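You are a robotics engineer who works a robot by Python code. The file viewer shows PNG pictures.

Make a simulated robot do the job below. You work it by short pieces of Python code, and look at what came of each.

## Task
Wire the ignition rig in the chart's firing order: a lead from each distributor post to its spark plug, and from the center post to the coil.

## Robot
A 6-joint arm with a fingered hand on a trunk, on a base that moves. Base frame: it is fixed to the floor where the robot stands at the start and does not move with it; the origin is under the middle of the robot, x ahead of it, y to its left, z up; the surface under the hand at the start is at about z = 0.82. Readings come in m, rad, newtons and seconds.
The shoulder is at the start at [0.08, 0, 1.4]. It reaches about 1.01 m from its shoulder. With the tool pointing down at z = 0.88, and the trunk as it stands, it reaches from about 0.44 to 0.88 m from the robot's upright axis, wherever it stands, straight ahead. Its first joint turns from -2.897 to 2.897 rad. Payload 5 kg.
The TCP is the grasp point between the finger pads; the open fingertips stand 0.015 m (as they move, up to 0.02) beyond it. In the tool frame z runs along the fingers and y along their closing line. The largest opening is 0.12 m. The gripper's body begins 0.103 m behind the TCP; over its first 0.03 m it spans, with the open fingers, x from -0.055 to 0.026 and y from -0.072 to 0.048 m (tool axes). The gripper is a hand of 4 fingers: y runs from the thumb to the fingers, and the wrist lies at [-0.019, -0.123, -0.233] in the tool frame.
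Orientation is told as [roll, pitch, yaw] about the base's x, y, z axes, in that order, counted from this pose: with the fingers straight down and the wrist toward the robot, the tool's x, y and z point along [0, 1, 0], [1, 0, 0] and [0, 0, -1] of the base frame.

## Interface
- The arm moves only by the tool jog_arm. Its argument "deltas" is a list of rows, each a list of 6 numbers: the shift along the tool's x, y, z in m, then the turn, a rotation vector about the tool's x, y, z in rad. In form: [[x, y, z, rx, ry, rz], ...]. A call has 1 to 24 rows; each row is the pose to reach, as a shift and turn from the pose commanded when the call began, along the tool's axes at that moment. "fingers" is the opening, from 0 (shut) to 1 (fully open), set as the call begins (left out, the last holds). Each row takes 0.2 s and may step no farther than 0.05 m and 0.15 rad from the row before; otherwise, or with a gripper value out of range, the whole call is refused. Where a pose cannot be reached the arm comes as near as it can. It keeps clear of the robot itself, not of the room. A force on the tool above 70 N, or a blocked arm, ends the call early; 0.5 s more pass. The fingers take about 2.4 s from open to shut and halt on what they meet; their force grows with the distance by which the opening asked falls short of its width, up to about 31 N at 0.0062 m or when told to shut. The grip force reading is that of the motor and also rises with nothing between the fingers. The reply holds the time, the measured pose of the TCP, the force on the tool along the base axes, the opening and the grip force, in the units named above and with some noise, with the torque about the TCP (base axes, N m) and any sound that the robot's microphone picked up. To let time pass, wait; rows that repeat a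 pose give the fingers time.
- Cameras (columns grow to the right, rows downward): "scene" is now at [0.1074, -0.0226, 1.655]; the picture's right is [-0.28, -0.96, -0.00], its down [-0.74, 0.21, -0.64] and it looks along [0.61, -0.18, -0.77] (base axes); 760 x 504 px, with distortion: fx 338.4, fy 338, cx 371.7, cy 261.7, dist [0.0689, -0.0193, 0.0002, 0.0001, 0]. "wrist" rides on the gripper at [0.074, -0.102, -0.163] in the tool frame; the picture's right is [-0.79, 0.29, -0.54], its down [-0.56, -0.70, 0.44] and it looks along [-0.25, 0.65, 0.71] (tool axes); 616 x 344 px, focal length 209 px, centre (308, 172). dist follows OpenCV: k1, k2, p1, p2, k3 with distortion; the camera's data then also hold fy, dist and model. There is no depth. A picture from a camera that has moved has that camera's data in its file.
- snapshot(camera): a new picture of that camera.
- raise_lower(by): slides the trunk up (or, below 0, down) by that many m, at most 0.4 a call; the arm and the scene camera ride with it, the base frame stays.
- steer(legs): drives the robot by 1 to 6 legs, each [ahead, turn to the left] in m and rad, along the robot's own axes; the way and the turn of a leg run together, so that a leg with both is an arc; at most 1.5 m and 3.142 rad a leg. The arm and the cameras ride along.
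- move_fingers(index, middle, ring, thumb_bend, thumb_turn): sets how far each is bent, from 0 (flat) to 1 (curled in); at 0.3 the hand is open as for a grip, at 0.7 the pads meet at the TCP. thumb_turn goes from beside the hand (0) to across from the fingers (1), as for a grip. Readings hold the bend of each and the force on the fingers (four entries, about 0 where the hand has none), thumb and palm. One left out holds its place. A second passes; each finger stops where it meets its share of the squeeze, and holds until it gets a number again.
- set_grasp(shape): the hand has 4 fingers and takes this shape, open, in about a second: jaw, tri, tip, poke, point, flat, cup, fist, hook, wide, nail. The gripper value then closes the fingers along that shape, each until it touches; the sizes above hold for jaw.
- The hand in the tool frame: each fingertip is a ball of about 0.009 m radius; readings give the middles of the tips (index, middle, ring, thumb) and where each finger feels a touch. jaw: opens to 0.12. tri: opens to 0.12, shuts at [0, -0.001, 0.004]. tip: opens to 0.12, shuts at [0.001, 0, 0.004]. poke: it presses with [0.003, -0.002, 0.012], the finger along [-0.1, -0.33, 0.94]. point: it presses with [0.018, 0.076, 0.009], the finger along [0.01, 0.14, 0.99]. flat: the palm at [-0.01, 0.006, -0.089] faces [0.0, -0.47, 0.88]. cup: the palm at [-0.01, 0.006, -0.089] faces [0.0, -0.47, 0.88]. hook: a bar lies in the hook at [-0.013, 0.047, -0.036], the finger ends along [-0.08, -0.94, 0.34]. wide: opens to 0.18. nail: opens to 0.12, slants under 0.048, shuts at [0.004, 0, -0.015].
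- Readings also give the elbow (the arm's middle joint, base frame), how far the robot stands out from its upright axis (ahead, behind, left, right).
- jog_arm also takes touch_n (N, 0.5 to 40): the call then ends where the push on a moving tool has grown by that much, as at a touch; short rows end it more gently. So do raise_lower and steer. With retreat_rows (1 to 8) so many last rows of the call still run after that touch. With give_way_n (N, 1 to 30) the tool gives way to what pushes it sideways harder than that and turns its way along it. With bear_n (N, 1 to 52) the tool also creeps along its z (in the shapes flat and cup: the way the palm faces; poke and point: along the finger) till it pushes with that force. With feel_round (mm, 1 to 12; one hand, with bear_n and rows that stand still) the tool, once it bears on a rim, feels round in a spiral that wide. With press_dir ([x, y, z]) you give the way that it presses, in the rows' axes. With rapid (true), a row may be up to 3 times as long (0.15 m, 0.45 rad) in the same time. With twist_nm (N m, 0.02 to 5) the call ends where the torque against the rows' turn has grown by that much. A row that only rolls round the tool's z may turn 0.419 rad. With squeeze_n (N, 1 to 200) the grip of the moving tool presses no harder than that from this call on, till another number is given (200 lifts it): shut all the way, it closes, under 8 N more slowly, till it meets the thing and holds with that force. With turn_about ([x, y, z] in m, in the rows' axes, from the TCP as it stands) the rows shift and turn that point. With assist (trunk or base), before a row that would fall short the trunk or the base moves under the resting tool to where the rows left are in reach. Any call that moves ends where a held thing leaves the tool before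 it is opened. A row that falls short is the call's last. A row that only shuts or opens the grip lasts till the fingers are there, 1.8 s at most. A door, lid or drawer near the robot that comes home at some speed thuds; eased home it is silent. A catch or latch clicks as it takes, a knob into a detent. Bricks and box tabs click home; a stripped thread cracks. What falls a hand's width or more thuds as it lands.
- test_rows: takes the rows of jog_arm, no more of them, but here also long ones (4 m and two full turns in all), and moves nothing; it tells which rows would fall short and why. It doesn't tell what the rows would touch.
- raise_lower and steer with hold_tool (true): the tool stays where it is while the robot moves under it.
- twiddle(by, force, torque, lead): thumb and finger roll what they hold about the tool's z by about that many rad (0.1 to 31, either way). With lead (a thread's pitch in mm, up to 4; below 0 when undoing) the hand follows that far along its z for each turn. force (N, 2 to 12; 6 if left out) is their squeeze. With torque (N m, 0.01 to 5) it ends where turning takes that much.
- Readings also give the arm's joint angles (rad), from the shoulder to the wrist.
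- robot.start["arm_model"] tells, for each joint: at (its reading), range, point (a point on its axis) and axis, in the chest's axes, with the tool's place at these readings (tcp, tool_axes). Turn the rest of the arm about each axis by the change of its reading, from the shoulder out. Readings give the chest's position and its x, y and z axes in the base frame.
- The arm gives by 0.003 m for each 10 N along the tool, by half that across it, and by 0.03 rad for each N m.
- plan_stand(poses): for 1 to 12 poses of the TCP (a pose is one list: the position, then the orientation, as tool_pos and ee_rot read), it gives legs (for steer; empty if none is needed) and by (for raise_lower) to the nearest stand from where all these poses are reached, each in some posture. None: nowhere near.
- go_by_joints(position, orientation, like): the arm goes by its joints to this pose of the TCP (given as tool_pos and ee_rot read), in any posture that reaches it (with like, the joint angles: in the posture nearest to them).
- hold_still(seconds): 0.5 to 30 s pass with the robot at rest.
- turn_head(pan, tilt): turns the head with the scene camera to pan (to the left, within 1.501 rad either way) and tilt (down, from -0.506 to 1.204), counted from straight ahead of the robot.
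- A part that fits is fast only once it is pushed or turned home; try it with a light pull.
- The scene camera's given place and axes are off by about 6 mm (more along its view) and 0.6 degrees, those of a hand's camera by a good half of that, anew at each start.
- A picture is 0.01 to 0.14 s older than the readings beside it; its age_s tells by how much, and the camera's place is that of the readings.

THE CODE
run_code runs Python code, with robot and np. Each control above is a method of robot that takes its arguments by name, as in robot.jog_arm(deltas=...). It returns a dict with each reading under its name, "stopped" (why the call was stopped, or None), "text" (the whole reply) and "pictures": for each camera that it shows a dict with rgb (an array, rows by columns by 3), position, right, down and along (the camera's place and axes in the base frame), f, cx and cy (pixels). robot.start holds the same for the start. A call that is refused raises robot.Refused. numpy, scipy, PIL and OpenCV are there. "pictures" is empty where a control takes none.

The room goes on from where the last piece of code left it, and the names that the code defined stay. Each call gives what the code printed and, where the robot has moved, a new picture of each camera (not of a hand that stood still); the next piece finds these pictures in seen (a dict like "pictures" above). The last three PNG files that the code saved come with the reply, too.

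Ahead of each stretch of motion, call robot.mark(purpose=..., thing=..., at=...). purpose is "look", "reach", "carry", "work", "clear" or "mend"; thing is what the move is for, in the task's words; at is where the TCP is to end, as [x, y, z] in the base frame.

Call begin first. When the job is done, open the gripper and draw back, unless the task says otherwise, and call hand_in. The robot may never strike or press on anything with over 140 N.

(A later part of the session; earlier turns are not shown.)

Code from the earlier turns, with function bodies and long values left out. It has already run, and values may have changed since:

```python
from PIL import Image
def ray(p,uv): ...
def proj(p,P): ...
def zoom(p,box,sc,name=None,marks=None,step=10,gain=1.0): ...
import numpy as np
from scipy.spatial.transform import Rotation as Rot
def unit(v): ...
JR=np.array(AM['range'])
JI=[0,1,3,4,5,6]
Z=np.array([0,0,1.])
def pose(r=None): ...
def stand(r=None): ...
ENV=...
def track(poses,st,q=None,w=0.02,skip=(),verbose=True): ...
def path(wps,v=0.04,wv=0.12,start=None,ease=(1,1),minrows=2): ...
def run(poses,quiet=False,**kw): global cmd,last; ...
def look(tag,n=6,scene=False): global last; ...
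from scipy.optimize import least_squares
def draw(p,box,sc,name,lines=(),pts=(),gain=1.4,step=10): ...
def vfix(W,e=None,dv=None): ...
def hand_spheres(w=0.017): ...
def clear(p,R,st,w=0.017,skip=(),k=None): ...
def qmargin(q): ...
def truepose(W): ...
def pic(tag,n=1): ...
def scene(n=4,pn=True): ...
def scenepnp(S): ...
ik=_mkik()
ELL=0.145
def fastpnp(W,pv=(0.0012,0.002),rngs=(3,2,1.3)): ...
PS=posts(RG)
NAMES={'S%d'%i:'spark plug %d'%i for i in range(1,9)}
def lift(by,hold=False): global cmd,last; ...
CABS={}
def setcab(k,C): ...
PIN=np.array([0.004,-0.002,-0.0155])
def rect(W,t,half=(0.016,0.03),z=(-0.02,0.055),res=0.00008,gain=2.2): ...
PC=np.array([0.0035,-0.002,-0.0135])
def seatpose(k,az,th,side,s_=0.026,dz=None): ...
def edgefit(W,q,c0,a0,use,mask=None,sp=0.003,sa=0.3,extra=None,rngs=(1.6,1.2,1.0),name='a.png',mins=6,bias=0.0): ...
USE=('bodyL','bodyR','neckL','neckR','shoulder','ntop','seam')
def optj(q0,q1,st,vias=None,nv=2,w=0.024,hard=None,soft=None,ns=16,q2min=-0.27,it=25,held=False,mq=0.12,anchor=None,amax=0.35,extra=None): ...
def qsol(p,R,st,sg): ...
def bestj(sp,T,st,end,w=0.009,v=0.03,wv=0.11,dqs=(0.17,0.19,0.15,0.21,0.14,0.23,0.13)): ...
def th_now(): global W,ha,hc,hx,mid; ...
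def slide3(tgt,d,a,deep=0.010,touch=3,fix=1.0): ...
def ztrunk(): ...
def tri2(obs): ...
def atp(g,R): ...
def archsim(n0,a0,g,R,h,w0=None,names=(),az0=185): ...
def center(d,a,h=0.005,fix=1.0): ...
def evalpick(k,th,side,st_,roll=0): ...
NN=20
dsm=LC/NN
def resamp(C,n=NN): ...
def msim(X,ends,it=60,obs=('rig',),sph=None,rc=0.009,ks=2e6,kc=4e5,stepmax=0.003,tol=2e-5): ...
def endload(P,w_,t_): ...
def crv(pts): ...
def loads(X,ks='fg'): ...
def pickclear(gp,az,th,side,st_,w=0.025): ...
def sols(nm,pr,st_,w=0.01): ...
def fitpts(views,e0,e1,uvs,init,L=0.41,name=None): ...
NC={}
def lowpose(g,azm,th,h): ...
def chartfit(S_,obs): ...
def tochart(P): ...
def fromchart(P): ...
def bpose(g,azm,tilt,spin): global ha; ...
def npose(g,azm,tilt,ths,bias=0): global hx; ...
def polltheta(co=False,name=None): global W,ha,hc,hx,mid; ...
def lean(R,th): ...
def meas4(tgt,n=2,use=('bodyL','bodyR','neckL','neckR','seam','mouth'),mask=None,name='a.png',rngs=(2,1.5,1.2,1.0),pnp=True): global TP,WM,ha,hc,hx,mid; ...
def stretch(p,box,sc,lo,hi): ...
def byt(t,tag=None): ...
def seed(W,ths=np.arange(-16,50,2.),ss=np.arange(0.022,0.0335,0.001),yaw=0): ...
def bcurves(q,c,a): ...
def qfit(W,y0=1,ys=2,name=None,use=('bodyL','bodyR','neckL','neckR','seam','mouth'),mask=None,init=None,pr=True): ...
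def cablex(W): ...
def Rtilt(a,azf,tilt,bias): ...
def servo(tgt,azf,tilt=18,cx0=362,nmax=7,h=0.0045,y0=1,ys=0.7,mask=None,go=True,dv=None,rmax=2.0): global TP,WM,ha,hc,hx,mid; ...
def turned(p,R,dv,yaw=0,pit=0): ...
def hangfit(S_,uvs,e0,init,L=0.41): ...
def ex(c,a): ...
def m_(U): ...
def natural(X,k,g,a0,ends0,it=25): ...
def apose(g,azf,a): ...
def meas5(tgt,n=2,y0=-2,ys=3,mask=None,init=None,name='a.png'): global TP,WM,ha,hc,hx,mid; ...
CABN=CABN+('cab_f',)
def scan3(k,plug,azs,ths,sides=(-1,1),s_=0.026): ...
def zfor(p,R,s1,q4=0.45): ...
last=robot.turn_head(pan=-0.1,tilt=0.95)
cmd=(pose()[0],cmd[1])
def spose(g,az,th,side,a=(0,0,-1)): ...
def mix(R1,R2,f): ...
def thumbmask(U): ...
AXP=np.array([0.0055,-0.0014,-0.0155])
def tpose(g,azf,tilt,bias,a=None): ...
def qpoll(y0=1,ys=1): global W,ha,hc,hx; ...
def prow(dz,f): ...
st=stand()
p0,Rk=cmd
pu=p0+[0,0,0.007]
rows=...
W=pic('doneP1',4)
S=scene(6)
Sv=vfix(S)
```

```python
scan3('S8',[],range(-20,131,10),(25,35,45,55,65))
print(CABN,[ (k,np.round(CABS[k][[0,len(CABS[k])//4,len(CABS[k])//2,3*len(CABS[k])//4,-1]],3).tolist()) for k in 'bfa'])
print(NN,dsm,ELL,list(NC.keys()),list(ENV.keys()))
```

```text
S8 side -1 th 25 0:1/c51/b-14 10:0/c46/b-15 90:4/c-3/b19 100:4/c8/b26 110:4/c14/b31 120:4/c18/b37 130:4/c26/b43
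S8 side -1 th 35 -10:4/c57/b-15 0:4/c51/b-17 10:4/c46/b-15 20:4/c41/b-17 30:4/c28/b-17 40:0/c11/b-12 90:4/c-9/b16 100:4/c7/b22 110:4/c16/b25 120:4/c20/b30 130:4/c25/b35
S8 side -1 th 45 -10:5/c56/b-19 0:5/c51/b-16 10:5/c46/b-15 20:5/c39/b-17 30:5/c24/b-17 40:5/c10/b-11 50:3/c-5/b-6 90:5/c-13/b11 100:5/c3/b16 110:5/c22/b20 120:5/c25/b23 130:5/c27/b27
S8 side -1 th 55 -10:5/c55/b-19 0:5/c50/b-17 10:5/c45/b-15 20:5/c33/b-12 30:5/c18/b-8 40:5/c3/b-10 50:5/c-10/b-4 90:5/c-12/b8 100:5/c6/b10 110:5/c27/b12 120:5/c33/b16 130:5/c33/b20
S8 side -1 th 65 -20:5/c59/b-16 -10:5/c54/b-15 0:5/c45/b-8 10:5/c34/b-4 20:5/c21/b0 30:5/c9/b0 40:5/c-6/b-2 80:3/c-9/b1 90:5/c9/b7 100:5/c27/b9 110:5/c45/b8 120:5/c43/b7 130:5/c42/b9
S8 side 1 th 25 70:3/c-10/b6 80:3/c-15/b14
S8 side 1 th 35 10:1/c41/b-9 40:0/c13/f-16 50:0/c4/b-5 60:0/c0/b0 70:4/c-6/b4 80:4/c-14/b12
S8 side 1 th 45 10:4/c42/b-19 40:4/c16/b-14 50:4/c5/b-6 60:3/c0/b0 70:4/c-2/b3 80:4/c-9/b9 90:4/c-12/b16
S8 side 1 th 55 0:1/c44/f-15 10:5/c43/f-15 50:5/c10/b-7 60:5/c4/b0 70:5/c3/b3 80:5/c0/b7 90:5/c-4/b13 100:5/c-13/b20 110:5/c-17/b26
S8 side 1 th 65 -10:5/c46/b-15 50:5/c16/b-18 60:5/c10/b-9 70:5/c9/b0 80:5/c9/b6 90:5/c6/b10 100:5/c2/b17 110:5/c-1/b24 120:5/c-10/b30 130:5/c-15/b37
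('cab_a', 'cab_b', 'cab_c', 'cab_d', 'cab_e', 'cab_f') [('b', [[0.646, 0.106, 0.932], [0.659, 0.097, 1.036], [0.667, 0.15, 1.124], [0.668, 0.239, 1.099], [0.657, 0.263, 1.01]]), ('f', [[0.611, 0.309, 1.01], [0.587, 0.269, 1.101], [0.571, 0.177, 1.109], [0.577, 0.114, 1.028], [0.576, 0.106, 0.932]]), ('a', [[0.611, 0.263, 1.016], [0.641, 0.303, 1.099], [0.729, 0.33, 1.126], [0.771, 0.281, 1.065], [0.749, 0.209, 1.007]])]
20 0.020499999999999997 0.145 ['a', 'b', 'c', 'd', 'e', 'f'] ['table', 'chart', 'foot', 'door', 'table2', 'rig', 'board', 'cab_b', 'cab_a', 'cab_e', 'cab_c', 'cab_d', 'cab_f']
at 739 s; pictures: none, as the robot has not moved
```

```python
g=np.array([0.385,0.338,0.765])
for zc in (1.551,1.50,1.46,1.42):
    s1=(st[0],st[1],st[2],zc);print('zc',zc)
    for az in (-10,10,25,40):
        sols('pick az%d'%az,spose(g,az,44,1),s1)
    for az,th in ((55,45),(60,48),(60,55)):
        sols('seat %d %d'%(az,th),seatpose('S8',az,th,1),s1)
print(np.round(last['joint angles'],2))
```

```text
zc 1.551
pick az-10 [] [(0.0571, 'board', 'thumb'), (0.0876, 'rig', 'thumb'), (0.1864, 'table2', 'wrist')]
pick az10 [] [(0.0572, 'board', 'index'), (0.1009, 'rig', 'thumb'), (0.2237, 'table2', 'cam')]
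pick az25 [([-0.76, 0.3, 0.45, -1.3, -0.99, -3.01], -0.01), ([-0.76, 0.3, 0.45, 1.84, 0.99, 0.13], 0.42)] [(0.0464, 'board', 'index'), (0.1044, 'rig', 'index'), (0.2554, 'table2', 'cam')]
pick az40 [([-0.67, 0.12, 0.74, -1.42, -0.75, 3.07], -0.07), ([-0.67, 0.12, 0.74, 1.72, 0.75, -0.07], 0.39)] [(0.033, 'board', 'index'), (0.0919, 'rig', 'index'), (0.2523, 'cab_d', 'index')]
seat 55 45 [([0.26, 0.65, 0.42, 1.03, -0.22, -0.12], 0.39), ([0.26, 0.65, 0.42, -2.11, 0.22, 3.02], -0.02)] [(-0.0033, 'cab_b', 'thumb'), (0.0029, 'chart', 'palm'), (0.0044, 'rig', 'thumb')]
seat 60 48 [([0.28, 0.71, 0.32, 1.11, -0.27, -0.29], 0.29), ([0.28, 0.71, 0.32, -2.04, 0.27, 2.85], 0.15)] [(-0.0005, 'cab_b', 'thumb'), (0.0017, 'chart', 'palm'), (0.0051, 'rig', 'ttip')]
seat 60 55 [([0.25, 0.67, 0.48, 0.47, -0.34, 0.28], 0.45), ([0.25, 0.67, 0.48, -2.67, 0.34, -2.86], 0.14)] [(-0.0008, 'cab_b', 'thumb'), (0.0047, 'chart', 'palm'), (0.0054, 'rig', 'ttip')]
zc 1.5
pick az-10 [] [(0.0571, 'board', 'thumb'), (0.0876, 'rig', 'thumb'), (0.1864, 'table2', 'wrist')]
pick az10 [([-0.8, 0.29, 0.69, -1.05, -1.29, -3.14], -0.14), ([-0.8, 0.29, 0.69, 2.09, 1.29, 0.0], 0.56)] [(0.0572, 'board', 'index'), (0.1009, 'rig', 'thumb'), (0.2237, 'table2', 'cam')]
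pick az25 [([-0.76, 0.11, 0.94, -1.13, -1.09, 2.94], 0.06), ([-0.76, 0.11, 0.94, 2.01, 1.09, -0.2], 0.38)] [(0.0464, 'board', 'index'), (0.1044, 'rig', 'index'), (0.2554, 'table2', 'cam')]
pick az40 [([-0.67, -0.01, 1.09, -1.2, -0.81, 2.76], 0.24), ([-0.67, -0.01, 1.09, 1.94, 0.81, -0.38], 0.26)] [(0.033, 'board', 'index'), (0.0919, 'rig', 'index'), (0.2523, 'cab_d', 'index')]
seat 55 45 [([0.26, 0.51, 0.84, 0.46, -0.44, 0.48], 0.78), ([0.26, 0.51, 0.84, -2.68, 0.44, -2.66], 0.18)] [(-0.0033, 'cab_b', 'thumb'), (0.0029, 'chart', 'palm'), (0.0044, 'rig', 'thumb')]
seat 60 48 [([0.28, 0.55, 0.81, 0.53, -0.5, 0.33], 0.77), ([0.28, 0.55, 0.81, -2.62, 0.5, -2.82], 0.19)] [(-0.0005, 'cab_b', 'thumb'), (0.0017, 'chart', 'palm'), (0.0051, 'rig', 'ttip')]
seat 60 55 [([0.25, 0.56, 0.85, 0.28, -0.58, 0.49], 0.82), ([0.25, 0.56, 0.85, -2.86, 0.58, -2.65], -0.0)] [(-0.0008, 'cab_b', 'thumb'), (0.0047, 'chart', 'palm'), (0.0054, 'rig', 'ttip')]
zc 1.46
pick az-10 [([-0.8, 0.49, 0.5, -0.88, -1.53, -2.98], 0.02), ([-0.8, 0.49, 0.5, 2.26, 1.53, 0.16], 0.47)] [(0.0571, 'board', 'thumb'), (0.0876, 'rig', 'thumb'), (0.1864, 'table2', 'fore')]
pick az10 [([-0.8, 0.19, 0.97, -1.01, -1.38, 2.98], 0.02), ([-0.8, 0.19, 0.97, 2.13, 1.38, -0.16], 0.46)] [(0.0572, 'board', 'index'), (0.1009, 'rig', 'thumb'), (0.2237, 'table2', 'cam')]
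pick az25 [([-0.76, 0.05, 1.17, -1.07, -1.16, 2.79], 0.21), ([-0.76, 0.05, 1.17, 2.07, 1.16, -0.35], 0.32)] [(0.0464, 'board', 'index'), (0.1044, 'rig', 'index'), (0.2554, 'table2', 'cam')]
pick az40 [([-0.67, -0.07, 1.29, -1.09, -0.87, 2.59], 0.2), ([-0.67, -0.07, 1.29, 2.06, 0.87, -0.55], 0.2)] [(0.033, 'board', 'index'), (0.0919, 'rig', 'index'), (0.2523, 'cab_d', 'index')]
seat 55 45 [([0.26, 0.48, 1.03, 0.35, -0.57, 0.6], 0.75), ([0.26, 0.48, 1.03, -2.79, 0.57, -2.54], 0.07)] [(-0.0033, 'cab_b', 'thumb'), (0.0029, 'chart', 'palm'), (0.0044, 'rig', 'thumb')]
seat 60 48 [([0.28, 0.51, 1.0, 0.42, -0.64, 0.45], 0.78), ([0.28, 0.51, 1.0, -2.72, 0.64, -2.69], 0.14)] [(-0.0005, 'cab_b', 'thumb'), (0.0017, 'chart', 'palm'), (0.0051, 'rig', 'ttip')]
seat 60 55 [([0.25, 0.53, 1.02, 0.23, -0.72, 0.55], 0.8), ([0.25, 0.53, 1.02, -2.91, 0.72, -2.59], -0.05)] [(-0.0008, 'cab_b', 'thumb'), (0.0047, 'chart', 'palm'), (0.0054, 'rig', 'ttip')]
zc 1.42
pick az-10 [([-0.8, 0.37, 0.85, -0.89, -1.67, 3.13], -0.13), ([-0.8, 0.37, 0.85, 2.26, 1.67, -0.01], 0.33)] [(0.0571, 'board', 'thumb'), (0.0876, 'rig', 'thumb'), (0.1864, 'table2', 'fore')]
pick az10 [([-0.8, 0.14, 1.18, -0.99, -1.47, 2.85], 0.15), ([-0.8, 0.14, 1.18, 2.15, 1.47, -0.29], 0.41)] [(0.0572, 'board', 'index'), (0.1009, 'rig', 'thumb'), (0.2237, 'table2', 'cam')]
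pick az25 [([-0.76, 0.0, 1.34, -1.02, -1.23, 2.66], 0.27), ([-0.76, 0.0, 1.34, 2.12, 1.23, -0.48], 0.27)] [(0.0464, 'board', 'index'), (0.1044, 'rig', 'index'), (0.2554, 'table2', 'cam')]
pick az40 [([-0.67, -0.11, 1.46, -1.0, -0.94, 2.45], 0.16), ([-0.67, -0.11, 1.46, 2.14, 0.94, -0.69], 0.16)] [(0.033, 'board', 'index'), (0.0919, 'rig', 'index'), (0.2523, 'cab_d', 'index')]
seat 55 45 [([0.26, 0.46, 1.17, 0.3, -0.69, 0.67], 0.73), ([0.26, 0.46, 1.17, -2.84, 0.69, -2.48], 0.02)] [(-0.0033, 'cab_b', 'thumb'), (0.0029, 'chart', 'palm'), (0.0044, 'rig', 'thumb')]
seat 60 48 [([0.28, 0.5, 1.14, 0.36, -0.75, 0.53], 0.77), ([0.28, 0.5, 1.14, -2.78, 0.75, -2.61], 0.08)] [(-0.0005, 'cab_b', 'thumb'), (0.0017, 'chart', 'palm'), (0.0051, 'rig', 'ttip')]
seat 60 55 [([0.25, 0.52, 1.15, 0.2, -0.84, 0.59], 0.79), ([0.25, 0.52, 1.15, -2.94, 0.84, -2.55], -0.08)] [(-0.0008, 'cab_b', 'thumb'), (0.0047, 'chart', 'palm'), (0.0054, 'rig', 'ttip')]
[-0.67  0.07  0.    1.48 -1.28 -0.78  0.05]
at 739 s; pictures: none, as the robot has not moved
```

```python
uvs=[(316,248.5),(312,247),(307,250.5),(303,257),(302,265),(302.3,273),(298.5,280),(297,287),(297.5,298),(299.5,307),(298.8,313),(297.3,318),(299.5,326),(302.7,337)]
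e0=PS['P1']+[0,0,0.027]
init=crv([e0,(0.565,0.298,1.06),(0.50,0.31,1.09),(0.43,0.32,1.02),(0.40,0.33,0.91),(0.39,0.336,0.79)])
Wv=vfix(W);wtr=resamp(np.c_[np.array([(0,184),(30,189),(60,196),(90,206),(112,222),(135,237),(170,249),(200,254),(232,258),(262,264),(285,274)],float),np.zeros(11)],200)[:,:2]
pl=resamp(np.c_[np.array(uvs,float),np.zeros(len(uvs))],200)[:,:2]
def res(x,L=0.41):
    C=np.vstack([e0,x.reshape(-1,3)]);e=np.diff(C,axis=0);l=np.linalg.norm(e,axis=1);t=np.vstack([Z,e/l[:,None]]);U=proj(Sv,C);V=proj(Wv,resamp(C,150))
    return np.r_[np.linalg.norm(U[:,None]-pl[None],axis=2).min(1)*2,(U[-1]-pl[-1])*3,(l-L/NN)/0.0002,np.diff(t,axis=0).ravel()*5,np.linalg.norm(wtr[::12,None]-V[None],axis=2).min(1)*0.5]
Cg=np.vstack([e0,least_squares(res,init[1:].ravel(),x_scale=0.01,max_nfev=100).x.reshape(-1,3)]);print(np.round(Cg,3))
a_=draw(S,(270,220,350,360),6,None,lines=[(proj(Sv,Cg),(0,255,0))]);Image.fromarray(a_).save('a.png')
a_=draw(W,(0,100,400,344),3,None,lines=[(proj(Wv,Cg[:16]),(0,255,0))]);Image.fromarray(a_).save('b.png')
```

```text
[[0.578 0.296 1.01 ]
 [0.569 0.298 1.028]
 [0.556 0.3   1.044]
 [0.54  0.303 1.057]
 [0.522 0.307 1.064]
 [0.501 0.311 1.062]
 [0.484 0.312 1.052]
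 [0.471 0.314 1.036]
 [0.462 0.322 1.019]
 [0.456 0.329 1.001]
 [0.449 0.332 0.982]
 [0.441 0.332 0.963]
 [0.433 0.33  0.944]
 [0.428 0.33  0.924]
 [0.425 0.334 0.904]
 [0.421 0.34  0.885]
 [0.415 0.344 0.866]
 [0.408 0.342 0.847]
 [0.402 0.34  0.827]
 [0.396 0.338 0.808]
 [0.392 0.337 0.788]]
at 739 s; pictures: a.png, b.png
```

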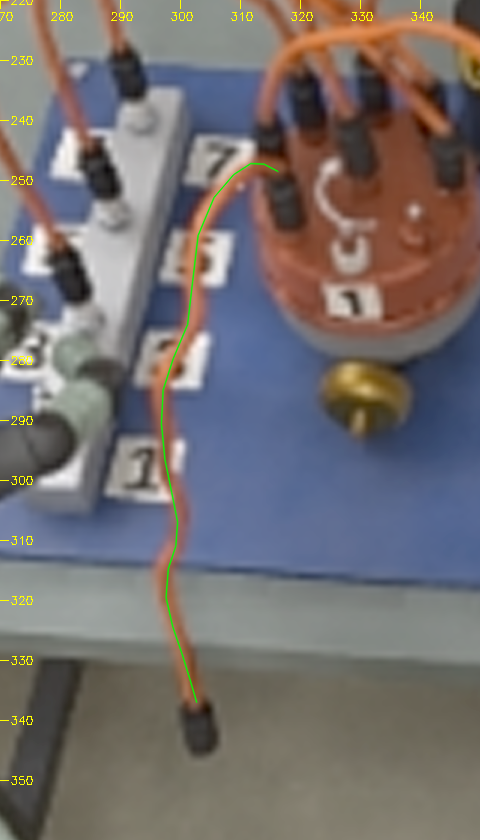

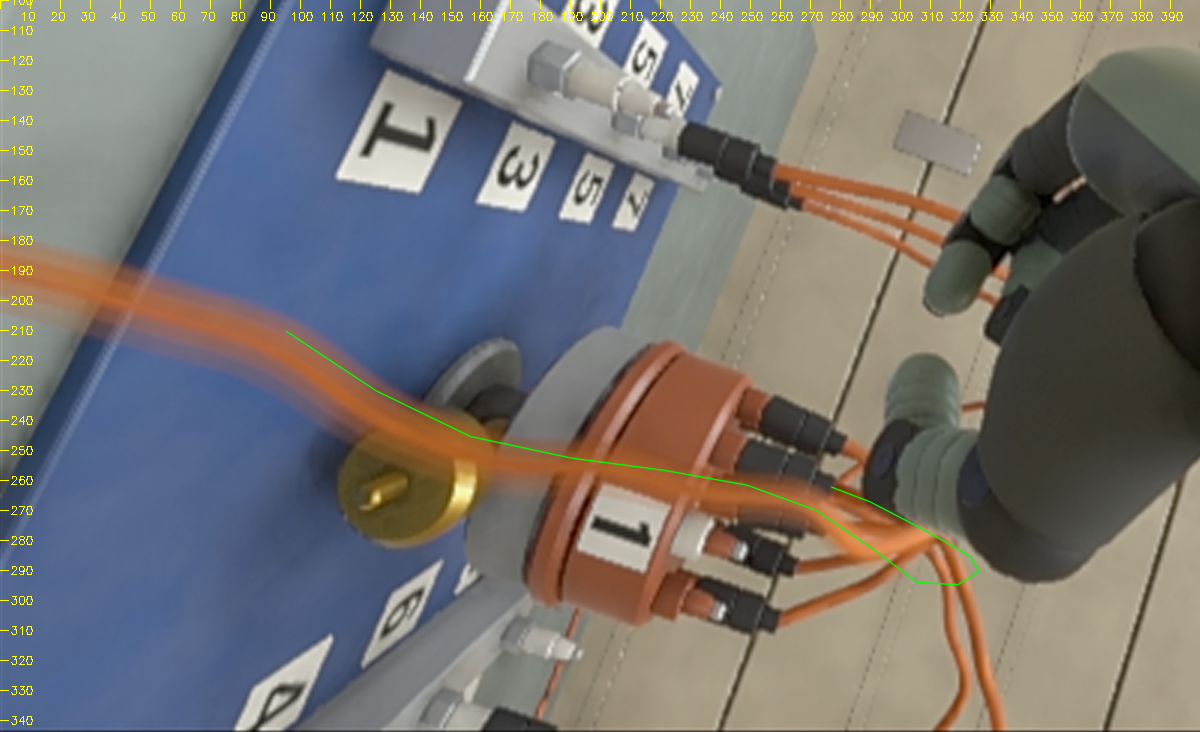

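```python
Cgx=np.vstack([Cg,Cg[-1]+np.array([-0.2,0.05,-0.98])*0.022,Cg[-1]+np.array([-0.2,0.05,-0.98])*0.044]);setcab('g',resamp(Cgx))
gG=np.array([0.388,0.339,0.770]);aG=unit([-0.2,0.05,-0.98])
for zc in (1.47,1.44):
    s1=(st[0],st[1],st[2],zc)
    for az in (5,15,25):
        for th in (36,42):
            pr=spose(gG,az,th,1,aG);kk=ik(*pr,s1,False)
            print(zc,az,th,[(np.round(u[0][JI],2).tolist(),round(float(qmargin(u[0])),2)) for u in kk if u[0][5]<0],clear(*pr,s1,0.012)[:3])
S_,N=hand_spheres(0.012);print([(n,np.round(s_*1000).tolist()) for n,s_ in zip(N,S_)])
```

```text
1.47 5 36 [([-0.78, 0.23, 0.96, -0.9, -1.41, 2.98], 0.02)] [(0.0011, 'cab_g', 'ttip'), (0.0138, 'table', 'index'), (0.0557, 'board', 'index')]
1.47 5 42 [([-0.75, 0.24, 1.01, -0.82, -1.44, 2.85], 0.15)] [(0.0011, 'cab_g', 'ttip'), (0.0133, 'table', 'index'), (0.055, 'board', 'index')]
1.47 15 36 [([-0.75, 0.12, 1.12, -0.93, -1.27, 2.86], 0.15)] [(0.0011, 'cab_g', 'ttip'), (0.0089, 'table', 'index'), (0.0508, 'board', 'index')]
1.47 15 42 [([-0.73, 0.13, 1.16, -0.84, -1.31, 2.71], 0.29)] [(0.0011, 'cab_g', 'ttip'), (0.0082, 'table', 'index'), (0.0492, 'board', 'index')]
1.47 25 36 [([-0.71, 0.02, 1.23, -0.94, -1.1, 2.73], 0.27)] [(0.001, 'cab_g', 'ttip'), (0.0029, 'table', 'index'), (0.0431, 'board', 'index')]
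1.47 25 42 [([-0.69, 0.04, 1.27, -0.84, -1.15, 2.58], 0.31)] [(0.001, 'cab_g', 'ttip'), (0.0013, 'table', 'index'), (0.0406, 'board', 'index')]
1.44 5 36 [([-0.78, 0.19, 1.11, -0.89, -1.48, 2.89], 0.11)] [(0.0011, 'cab_g', 'ttip'), (0.0138, 'table', 'index'), (0.0557, 'board', 'index')]
1.44 5 42 [([-0.75, 0.2, 1.15, -0.82, -1.52, 2.77], 0.23)] [(0.0011, 'cab_g', 'ttip'), (0.0133, 'table', 'index'), (0.055, 'board', 'index')]
1.44 15 36 [([-0.75, 0.09, 1.26, -0.91, -1.34, 2.77], 0.23)] [(0.0011, 'cab_g', 'ttip'), (0.0089, 'table', 'index'), (0.0508, 'board', 'index')]
1.44 15 42 [([-0.73, 0.1, 1.29, -0.82, -1.38, 2.64], 0.36)] [(0.0011, 'cab_g', 'ttip'), (0.0082, 'table', 'index'), (0.0492, 'board', 'index')]
1.44 25 36 [([-0.71, -0.01, 1.36, -0.9, -1.16, 2.65], 0.26)] [(0.001, 'cab_g', 'ttip'), (0.0029, 'table', 'index'), (0.0431, 'board', 'index')]
1.44 25 42 [([-0.69, 0.01, 1.39, -0.81, -1.22, 2.5], 0.28)] [(0.001, 'cab_g', 'ttip'), (0.0013, 'table', 'index'), (0.0406, 'board', 'index')]
[('itip', [4.0, 13.0, -15.0, 9.0]), ('ttip', [3.0, -16.0, -17.0, 10.0]), ('index', [5.0, 19.0, -17.0, 9.0]), ('index', [5.0, 26.0, -20.0, 9.0]), ('index', [6.0, 32.0, -22.0, 10.0]), ('index', [6.0, 38.0, -29.0, 10.0]), ('index', [6.0, 45.0, -35.0, 10.0]), ('index', [7.0, 51.0, -42.0, 10.0]), ('index', [7.0, 46.0, -55.0, 11.0]), ('index', [8.0, 41.0, -67.0, 12.0]), ('index', [8.0, 36.0, -80.0, 12.0]), ('thumb', [3.0, -25.0, -20.0, 11.0]), ('thumb', [3.0, -33.0, -22.0, 12.0]), ('thumb', [3.0, -42.0, -25.0, 12.0]), ('thumb', [4.0, -44.0, -38.0, 13.0]), ('thumb', [4.0, -45.0, -50.0, 14.0]), ('thumb', [5.0, -40.0, -63.0, 17.0]), ('thumb', [6.0, -35.0, -77.0, 19.0]), ('thumb', [7.0, -30.0, -90.0, 22.0]), ('thumb', [5.0, -25.0, -110.0, 22.0]), ('curl', [-12.0, 3.0, -36.0, 10.0]), ('curl', [-12.0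, 16.0, -37.0, 10.0]), ('curl', [-12.0, 30.0, -38.0, 11.0]), ('curl', [-12.0, 30.0, -38.0, 11.0]), ('curl', [-12.0, 33.0, -59.0, 12.0]), ('curl', [-12.0, 36.0, -80.0, 12.0]), ('curl', [-34.0, 3.0, -45.0, 10.0]), ('curl', [-34.0, 16.0, -46.0, 10.0]), ('curl', [-34.0, 30.0, -47.0, 11.0]), ('curl', [-34.0, 30.0, -47.0, 11.0]), ('curl', [-34.0, 33.0, -64.0, 12.0]), ('curl', [-34.0, 36.0, -80.0, 12.0]), ('palm', [-43.0, 28.0, -88.0, 18.0]), ('palm', [-42.0, 11.0, -100.0, 19.0]), ('palm', [-40.0, -6.0, -112.0, 20.0]), ('palm', [-39.0, -23.0, -123.0, 21.0]), ('palm', [-37.0, -40.0, -135.0, 22.0]), ('palm', [-18.0, 28.0, -88.0, 18.0]), ('palm', [-18.0, 11.0, -100.0, 19.0]), ('palm', [-18.0, -6.0, -112.0, 20.0]), ('palm', [-18.0, -23.0, -123.0, 21.0]), ('palm', [-17.0, -40.0, -135.0, 22.0]), ('palm', [8.0, 28.0, -88.0, 18.0]), ('palm', [7.0, 11.0, -100.0, 19.0]), ('palm', [6.0, -6.0, -112.0, 20.0]), ('palm', [5.0, -23.0, -123.0, 21.0]), ('palm', [3.0, -40.0, -135.0, 22.0]), ('wrist', [-19.0, -55.0, -145.0, 35.0]), ('wrist', [-19.0, -72.0, -167.0, 39.0]), ('wrist', [-19.0, -89.0, -189.0, 44.0]), ('wrist', [-19.0, -106.0, -211.0, 48.0]), ('wrist', [-19.0, -123.0, -233.0, 52.0]), ('cam', [74.0, -102.0, -163.0, 20.0]), ('cam', [78.0, -113.0, -175.0, 20.0]), ('cam', [45.0, -110.0, -190.0, 20.0])]
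at 739 s; pictures: none, as the robot has not moved
```

```python
st=stand();ZC=1.46;s1=(st[0],st[1],st[2],ZC);dz=st[3]-ZC
pG,RGg=spose(gG,9,42,1,aG);fh=unit(RGg[:,2]*[1,1,0])
pre=pG-fh*0.045+[0,0,0.02]
q1=qsol(pre,RGg,s1,-1);q1[6]=q1[6]%(2*np.pi);q0=np.array(last['joint angles']);print(np.round(q0,2),np.round(q1,2))
sp,T=optj(q0,q1,st,nv=2,w=0.024,hard={'rig':0.025,'table':0.025,'board':0.025,'cab_g':0.025,'cab_d':0.02})
rows,k=bestj(sp,T,st,(pre+[0,0,dz],RGg),w=0.024,v=0.035,wv=0.13)
for p,R in rows[::3]: print(np.round(p+R@PIN,3),np.round(R[:,2],2))
```

```text
[-0.67  0.07  0.    1.48 -1.28 -0.78  0.05] [-0.81  0.07  0.    1.33 -0.81 -1.54  2.75]
cost 0.68 in 6s
rows 24 joint margin 0.25 (23, 6) max dq 0.13 end q [-0.81  0.07  0.    1.33 -0.81 -1.54  2.75] 
 clear [(0.0163, 'cab_g', 'thumb', 1), (0.0786, 'table', 'index', 23), (0.0802, 'cab_d', 'index', 0), (0.1014, 'board', 'index', 20), (0.1051, 'rig', 'itip', 11), (0.1427, 'cab_f', 'itip', 2)]
[0.468 0.378 1.018] [ 0.78 -0.52 -0.34]
[0.461 0.373 1.014] [ 0.69 -0.51 -0.52]
[0.45  0.373 1.006] [ 0.6  -0.42 -0.68]
[0.429 0.376 0.988] [ 0.52 -0.27 -0.81]
[0.399 0.378 0.96 ] [ 0.46 -0.11 -0.88]
[0.374 0.372 0.931] [ 0.43  0.04 -0.9 ]
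[0.36  0.358 0.908] [ 0.47  0.14 -0.87]
[0.349 0.336 0.888] [ 0.55  0.17 -0.82]
at 739 s; pictures: none, as the robot has not moved
```

```python
robot.mark(purpose="reach",thing="free boot of the lead for plug 8",at=list(map(float,pG)))
r=run(rows,fingers=0.27)
if not r['stopped']: lift(ZC-stand()[3])
st=stand();print(st,cmd[0]-pose()[0])
W=look('gpre',4);S=scene(6)
zoom(W,(200,100,420,300),5,'a.png',gain=1.5);zoom(S,(240,220,400,400),6,'b.png',gain=1.3);pass
```

```text
t 743.8 stop None pos [0.3515 0.3278 0.8666] err [0.8 0.1 0.2] [ 0.007 -0.002 -0.011] F [-0.2, -1.1, -0.2] w 0.0324 gf 0.0
   {"joints allow a turn about the tool's z of": [0.349, -2.094]}
t 745.4 stop None pos [0.3515 0.3277 0.7758] err [ 0.8 -0.   0.7] [ 0.004  0.001 -0.009] F [-0.3, -0.3, 0.2] w 0.0324 gf 0.1
(-0.1138, 0.0698, np.float64(0.17509508095261905), 1.4599) [-0.0008  0.     -0.0007]
at 745 s; pictures: scene, wrist, a.png, b.png
```

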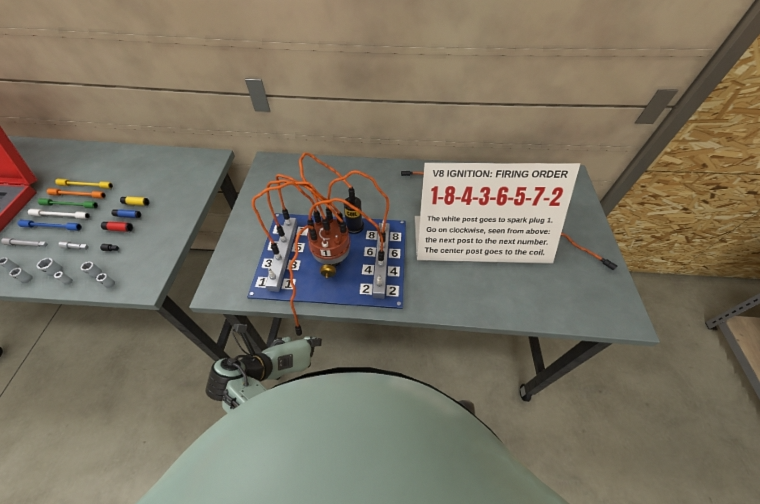

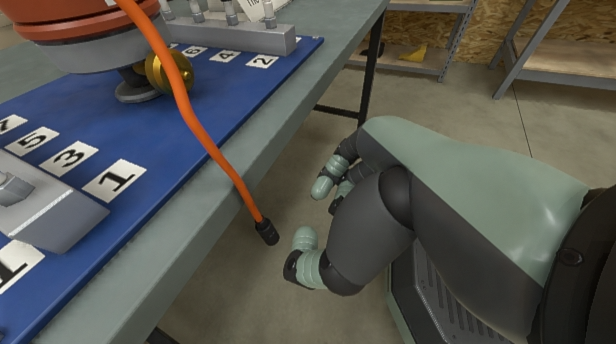

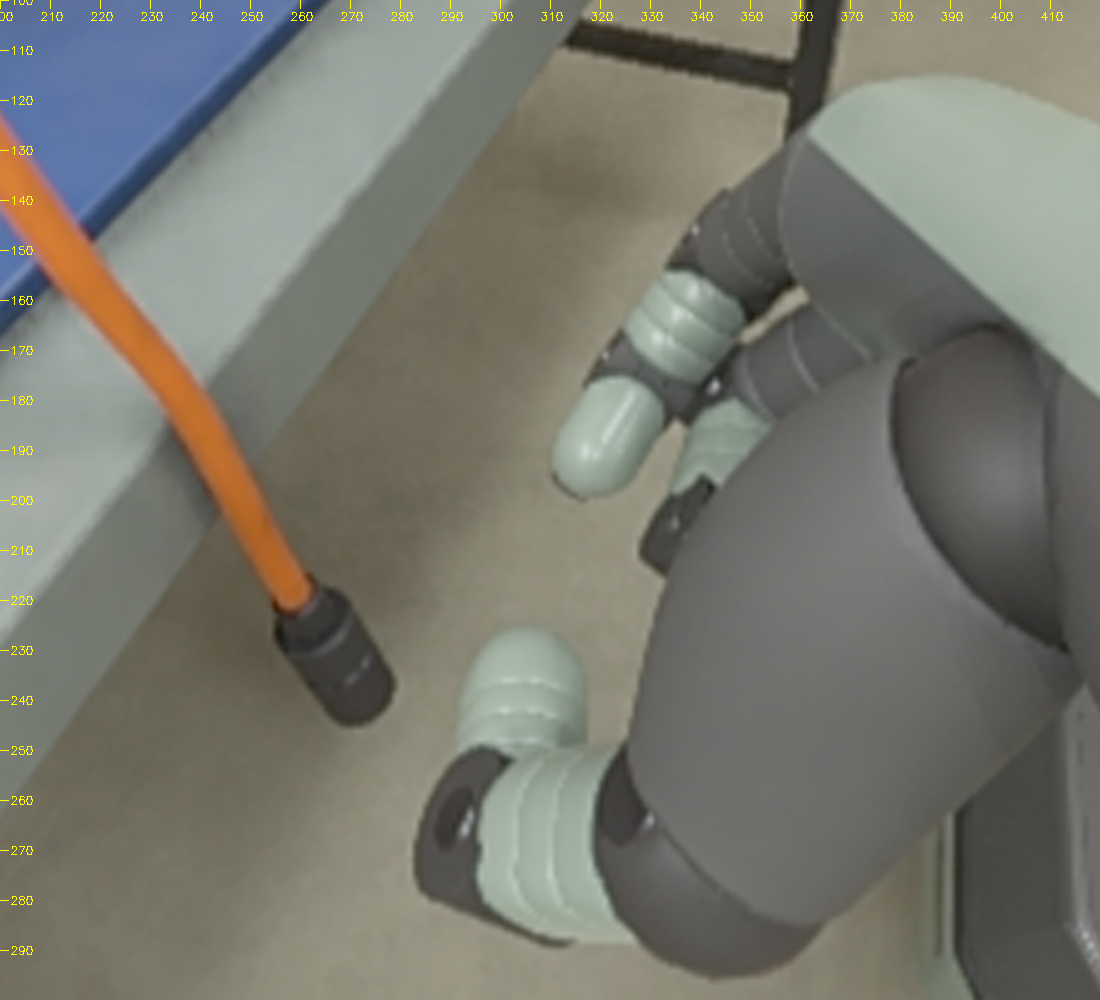

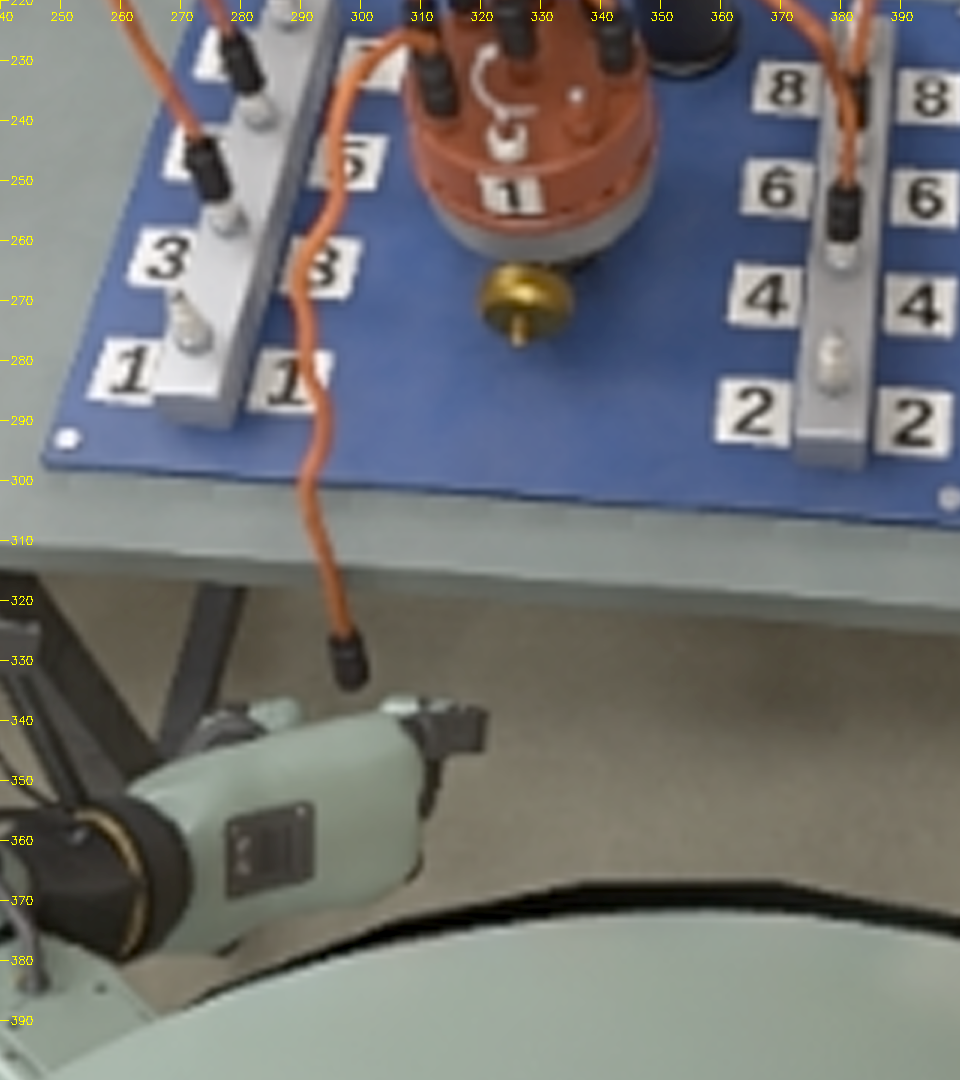

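```python
print(USE,PC,PIN,AXP)
zoom(W,(245,205,290,255),18,'a.png',gain=2.0,step=5);zoom(S,(285,315,310,340),32,'b.png',gain=1.8,step=5);pass
```

```text
('bodyL', 'bodyR', 'neckL', 'neckR', 'shoulder', 'ntop', 'seam') [ 0.0035 -0.002  -0.0135] [ 0.004  -0.002  -0.0155] [ 0.0055 -0.0014 -0.0155]
at 745 s; pictures: a.png, b.png
```

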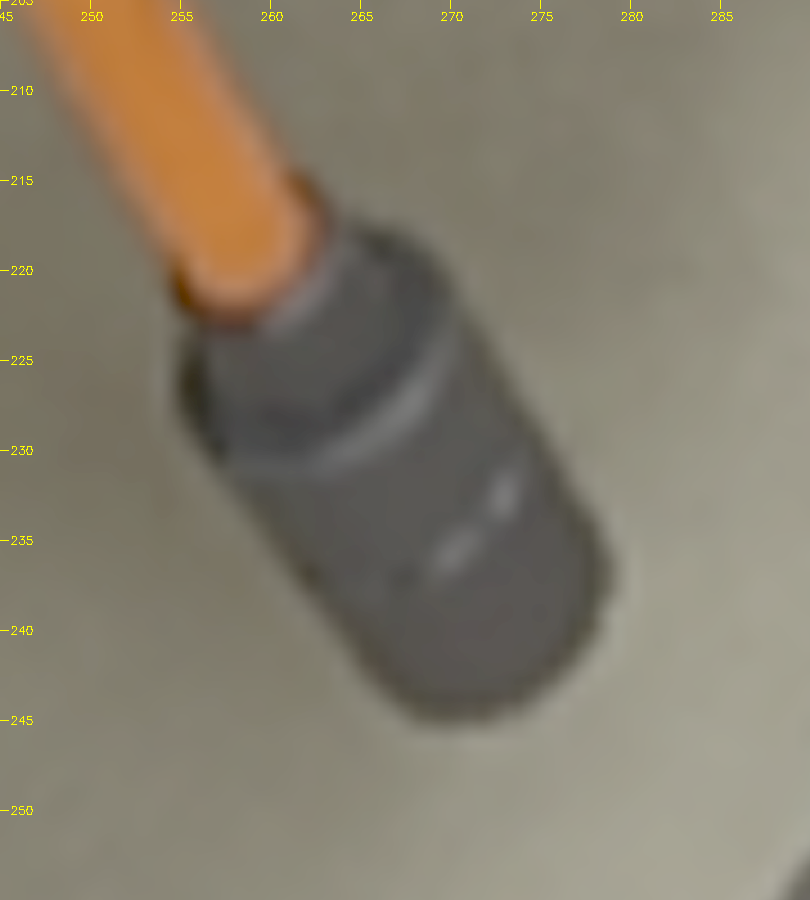

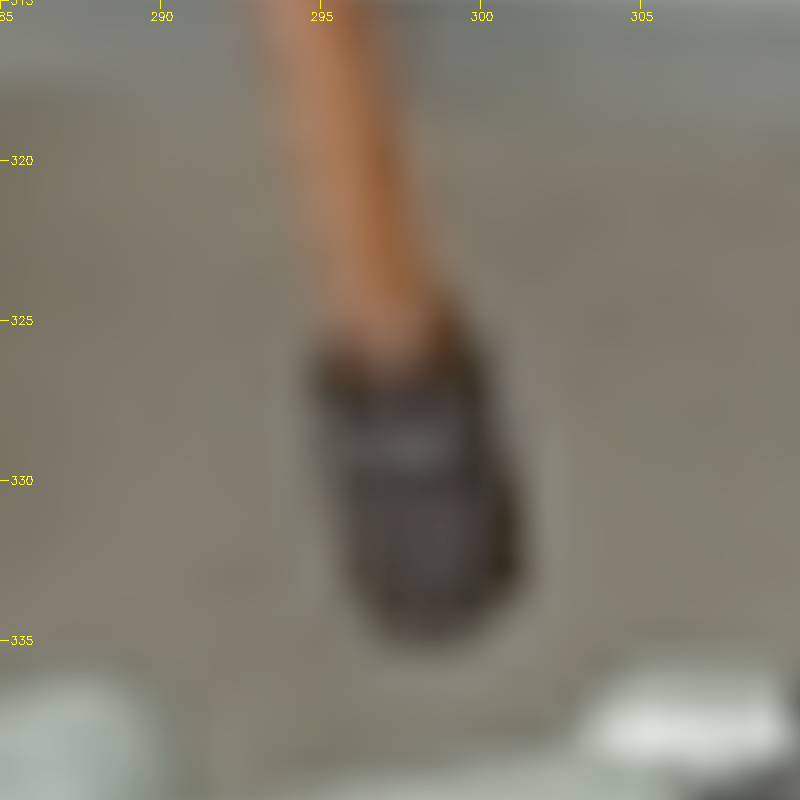

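```python
print(fastpnp(W),np.round(W['dv']*1000,1),scenepnp(S));Wv=vfix(W);Sv=vfix(S)
m_,e_=tri2([(Wv,(271.3,237.8)),(Sv,(298.6,332.5))]);n_,e2=tri2([(Wv,(258.7,218.5)),(Sv,(297.2,324.9))]);print(m_,e_,n_,e2,np.linalg.norm(m_-n_),unit(m_-n_))
cG,aG=edgefit(W,Wv,m_,unit(m_-n_),('bodyL','bodyR','shoulder','ntop','seam','mouth'),sp=0.004,sa=0.2,extra=lambda c,a:list((proj(Sv,c)-(298.6,332.5))/0.4)+list((proj(Sv,c-a*0.043)-(297.2,324.9))/0.5))
TP=truepose(W);print('true-cmd',(TP[0]-cmd[0])*1000, Rot.from_matrix(TP[1]@cmd[1].T).as_rotvec())
Wb=W;cG0=cG.copy()
```

```text
(151, 0.19892693930657826) [-1.   1.8 -1.   3.3  2.1 -1.8] (297, 0.1252616432309664)
[0.3945 0.3455 0.7234] [array([0.2, 0.1]), array([ 0. , -0.1])] [0.4014 0.3438 0.7641] [array([0., 0.]), array([-0., -0.])] 0.04134416034806674 [-0.1664  0.0429 -0.9851]
mouth [393.8 345.7 722.9] axis [-0.202  0.059 -0.978] sd [0.4 0.3 1. ] [0.4 0.3] {'bodyL': (18, 0.04), 'bodyR': (18, 0.04), 'shoulder': (11, -0.19), 'ntop': (5, 0.4), 'seam': (5, -0.58), 'mouth': (11, 0.06)}
true-cmd [ 0.7706  1.7173 -0.145 ] [ 0.0021 -0.0013 -0.0089]
at 745 s; pictures: a.png
```

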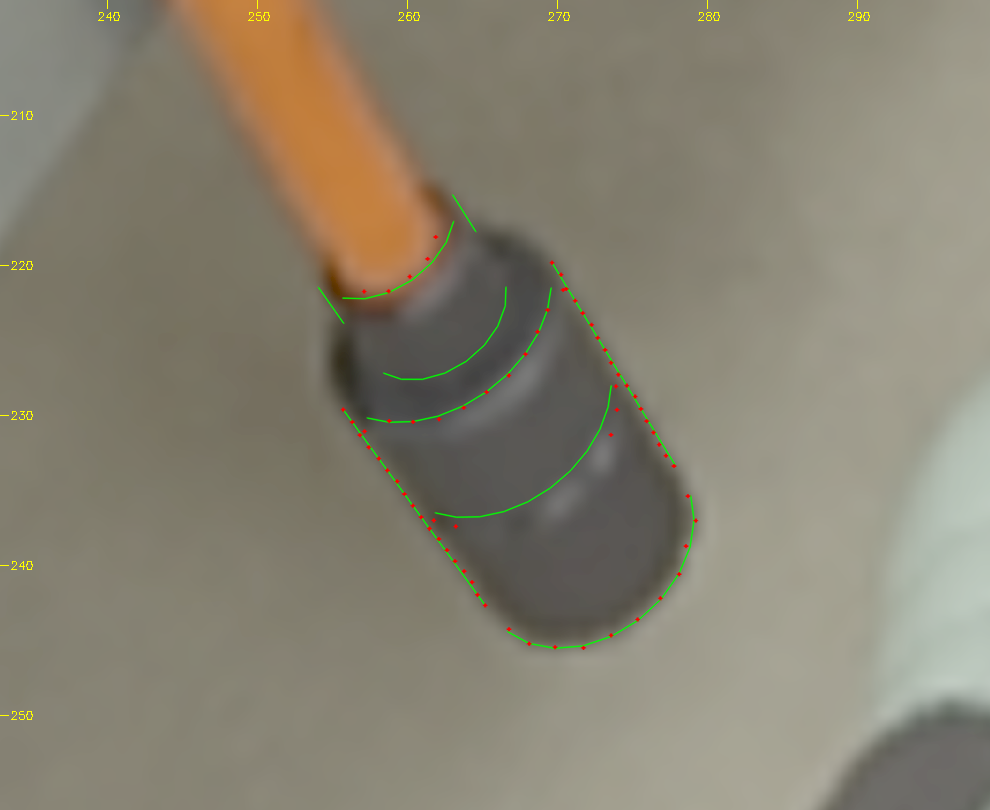

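```python
ENV.pop('cab_g',None)
gG=cG-aG*0.026;print(gG)
for az in (-8,0,5,10,15):
    for th in (36,40,44):
        pr=spose(gG,az,th,1,aG);kk=ik(*pr,st,False)
        print(az,th,[(np.round(u[0][JI],2).tolist(),round(float(qmargin(u[0])),2)) for u in kk if u[0][5]<0],clear(*pr,st,0.016)[:2])
```

```text
[0.3991 0.3442 0.7483]
-8 36 [([-0.77, 0.54, 0.4, -0.85, -1.42, -3.01], -0.01)] [(0.0115, 'table', 'thumb'), (0.0535, 'board', 'thumb')]
-8 40 [([-0.75, 0.5, 0.51, -0.8, -1.46, -3.12], -0.12)] [(0.01, 'table', 'thumb'), (0.052, 'board', 'thumb')]
-8 44 [([-0.73, 0.49, 0.57, -0.75, -1.48, 3.06], -0.06)] [(0.0085, 'table', 'thumb'), (0.0505, 'board', 'thumb')]
0 36 [([-0.77, 0.36, 0.73, -0.89, -1.41, 3.1], -0.1)] [(0.0161, 'table', 'thumb'), (0.0576, 'board', 'thumb')]
0 40 [([-0.75, 0.35, 0.78, -0.84, -1.43, 3.01], -0.0)] [(0.0146, 'table', 'thumb'), (0.0566, 'board', 'thumb')]
0 44 [([-0.73, 0.35, 0.81, -0.78, -1.45, 2.92], 0.08)] [(0.0131, 'table', 'thumb'), (0.0551, 'board', 'thumb')]
5 36 [([-0.76, 0.28, 0.85, -0.91, -1.36, 3.02], -0.02)] [(0.0159, 'table', 'index'), (0.0578, 'board', 'index')]
5 40 [([-0.74, 0.28, 0.89, -0.85, -1.38, 2.93], 0.07)] [(0.0141, 'table', 'index'), (0.0561, 'board', 'index')]
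5 44 [([-0.73, 0.29, 0.92, -0.8, -1.41, 2.84], 0.16)] [(0.0122, 'table', 'index'), (0.0542, 'board', 'index')]
10 36 [([-0.75, 0.22, 0.95, -0.93, -1.3, 2.96], 0.05)] [(0.0127, 'table', 'index'), (0.0544, 'board', 'index')]
10 40 [([-0.74, 0.22, 0.98, -0.87, -1.32, 2.86], 0.14)] [(0.0109, 'table', 'index'), (0.0526, 'board', 'index')]
10 44 [([-0.72, 0.23, 1.01, -0.81, -1.35, 2.77], 0.23)] [(0.0091, 'table', 'index'), (0.0507, 'board', 'index')]
15 36 [([-0.74, 0.16, 1.03, -0.94, -1.23, 2.89], 0.11)] [(0.0102, 'table', 'index'), (0.051, 'board', 'index')]
15 40 [([-0.72, 0.16, 1.06, -0.88, -1.25, 2.79], 0.21)] [(0.0084, 'table', 'index'), (0.0492, 'board', 'index')]
15 44 [([-0.7, 0.17, 1.08, -0.82, -1.28, 2.7], 0.3)] [(0.0067, 'table', 'index'), (0.0473, 'board', 'index')]
at 745 s; pictures: none, as the robot has not moved
```

```python
PCg=np.array([0.0032,-0.0015,-0.0158])
_,Rg=spose(gG,10,41,1,aG);off=TP[0]+TP[1]@PCg-(cmd[0]+cmd[1]@PCg);print(off)
pg=gG-off-Rg@PCg;nn_=unit(Rg[:,2]-aG*(Rg[:,2]@aG))
rows=path([(pg-nn_*0.022+[0,0,0.003],Rg),(pg,Rg)],v=0.014);track(rows,st,w=0.03)
r=run(rows)
W=look('gat',3);print(fastpnp(W));Wv=vfix(W);TP=truepose(W)
c_,a_=edgefit(W,Wv,cG,aG,('bodyL','bodyR','shoulder','ntop','seam'),sp=0.002,sa=0.08,mask=thumbmask)
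ct=TP[1].T@(c_-TP[0]);at=TP[1].T@a_;s_=(ct-PCg)@at;print('tool',np.round((ct-at*s_)*1000,1),'s',s_,'th',np.degrees(np.arctan2(at[2],-at[0])),at,last['fingertips'])
print('prior in tool',np.round(TP[1].T@(gG-TP[0])*1000,1))
```

```text
[ 0.0007  0.0017 -0.0002]
rows 8 joint margin 0.17 (7, 6) max dq 0.06 end q [-0.73  0.22  0.    1.   -0.85 -1.33  2.83] 
 clear [(0.01, 'table', 'index', 7), (0.0517, 'board', 'index', 7), (0.0887, 'rig', 'thumb', 7), (0.2045, 'cab_d', 'cam', 7), (0.2169, 'table2', 'cam', 7), (0.2727, 'cab_c', 'cam', 7)]
t 747.4 stop None pos [0.4086 0.3439 0.7339] err [ 3.1  0.4 -0.1] [-0.003 -0.004 -0.007] F [-1.0, -0.1, 0.7] w 0.0324 gf 0.0
   {"joints allow a turn about the tool's z of": [0.349, -1.92]}
(98, 0.15373150030347496)
mouth [392.7 349.2 722.9] axis [-0.233  0.159 -0.959] sd [0.3 0.8 1.8] [0.8 0.7] {'bodyR': (10, 0.02), 'shoulder': (4, -0.13), 'ntop': (5, 0.04), 'seam': (5, 0.0)}
tool [  1.3  -1.4 -18. ] s 0.02746612902865638 th 39.907139664448515 [-0.7626 -0.1085  0.6378] [[0.0031, 0.0255, -0.0147], [-0.0107, -0.0035, -0.0554], [-0.0328, -0.0089, -0.0651], [0.0029, -0.0258, -0.0166]]
prior in tool [  0.7  -0.8 -17.4]
at 747 s; pictures: scene, wrist, a.png
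```

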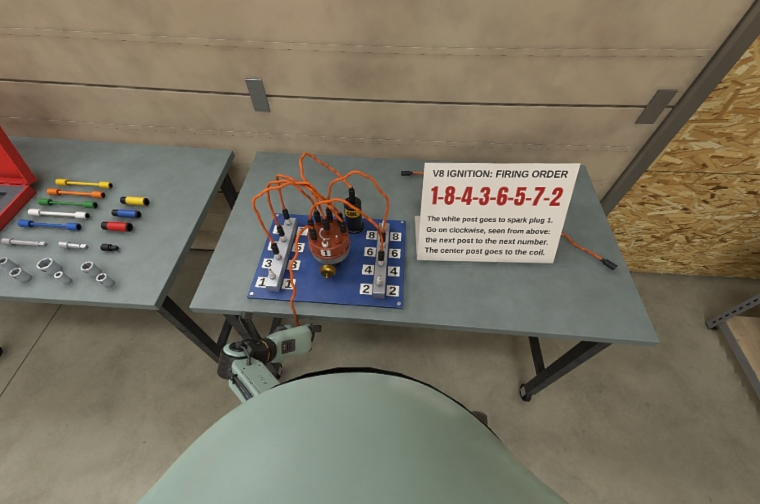

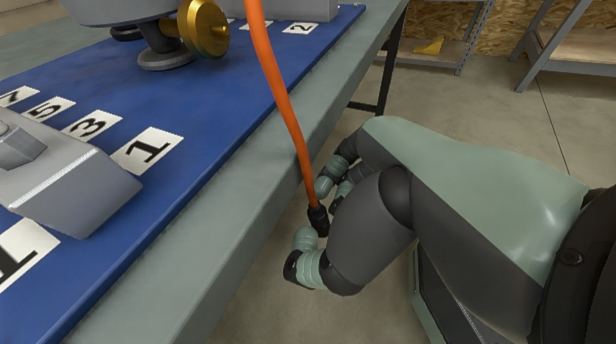

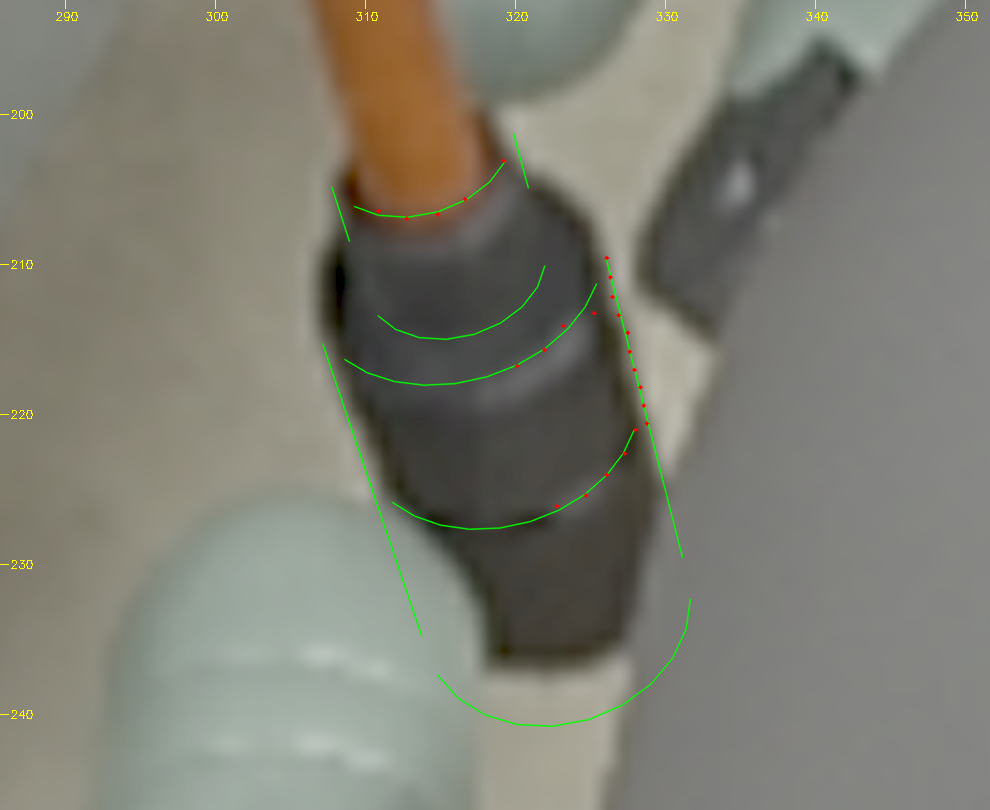

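```python
W=look('gat2',3);print(fastpnp(W));Wv=vfix(W);TP=truepose(W)
mk_=lambda U:((U[:,0]<318.5)&(U[:,1]>224))|((U[:,0]>326)&(U[:,1]>221))
c_,a_=edgefit(W,Wv,cG,aG,('bodyL','bodyR','shoulder','ntop','mouth'),sp=0.0015,sa=0.03,mask=mk_)
ct=TP[1].T@(c_-TP[0]);at=TP[1].T@a_;s_=(ct-PCg)@at;print('tool',np.round((ct-at*s_)*1000,1),'s',s_,'th',np.degrees(np.arctan2(at[2],-at[0])),at)
print('prior in tool',np.round(TP[1].T@(gG-TP[0])*1000,1),'true-cmd',(TP[0]-cmd[0])*1000,'read-cmd',(pose()[0]-cmd[0])*1000)
```

```text
(98, 0.14470370129234877)
mouth [394.8 346.  722.5] axis [-0.185  0.081 -0.98 ] sd [0.2 0.4 0.9] [0.4 0.4] {'bodyL': (10, 0.03), 'bodyR': (12, 0.06), 'shoulder': (5, -0.3), 'ntop': (6, 0.25), 'mouth': (3, 0.03)}
tool [  1.6  -0.3 -17.5] s 0.02700182876332823 th 42.03699299295586 [-0.7425 -0.0222  0.6694]
prior in tool [  0.7  -0.8 -17.4] true-cmd [3.629  2.7903 0.2172] read-cmd [ 3.0937  0.3875 -0.063 ]
at 747 s; pictures: a.png
```

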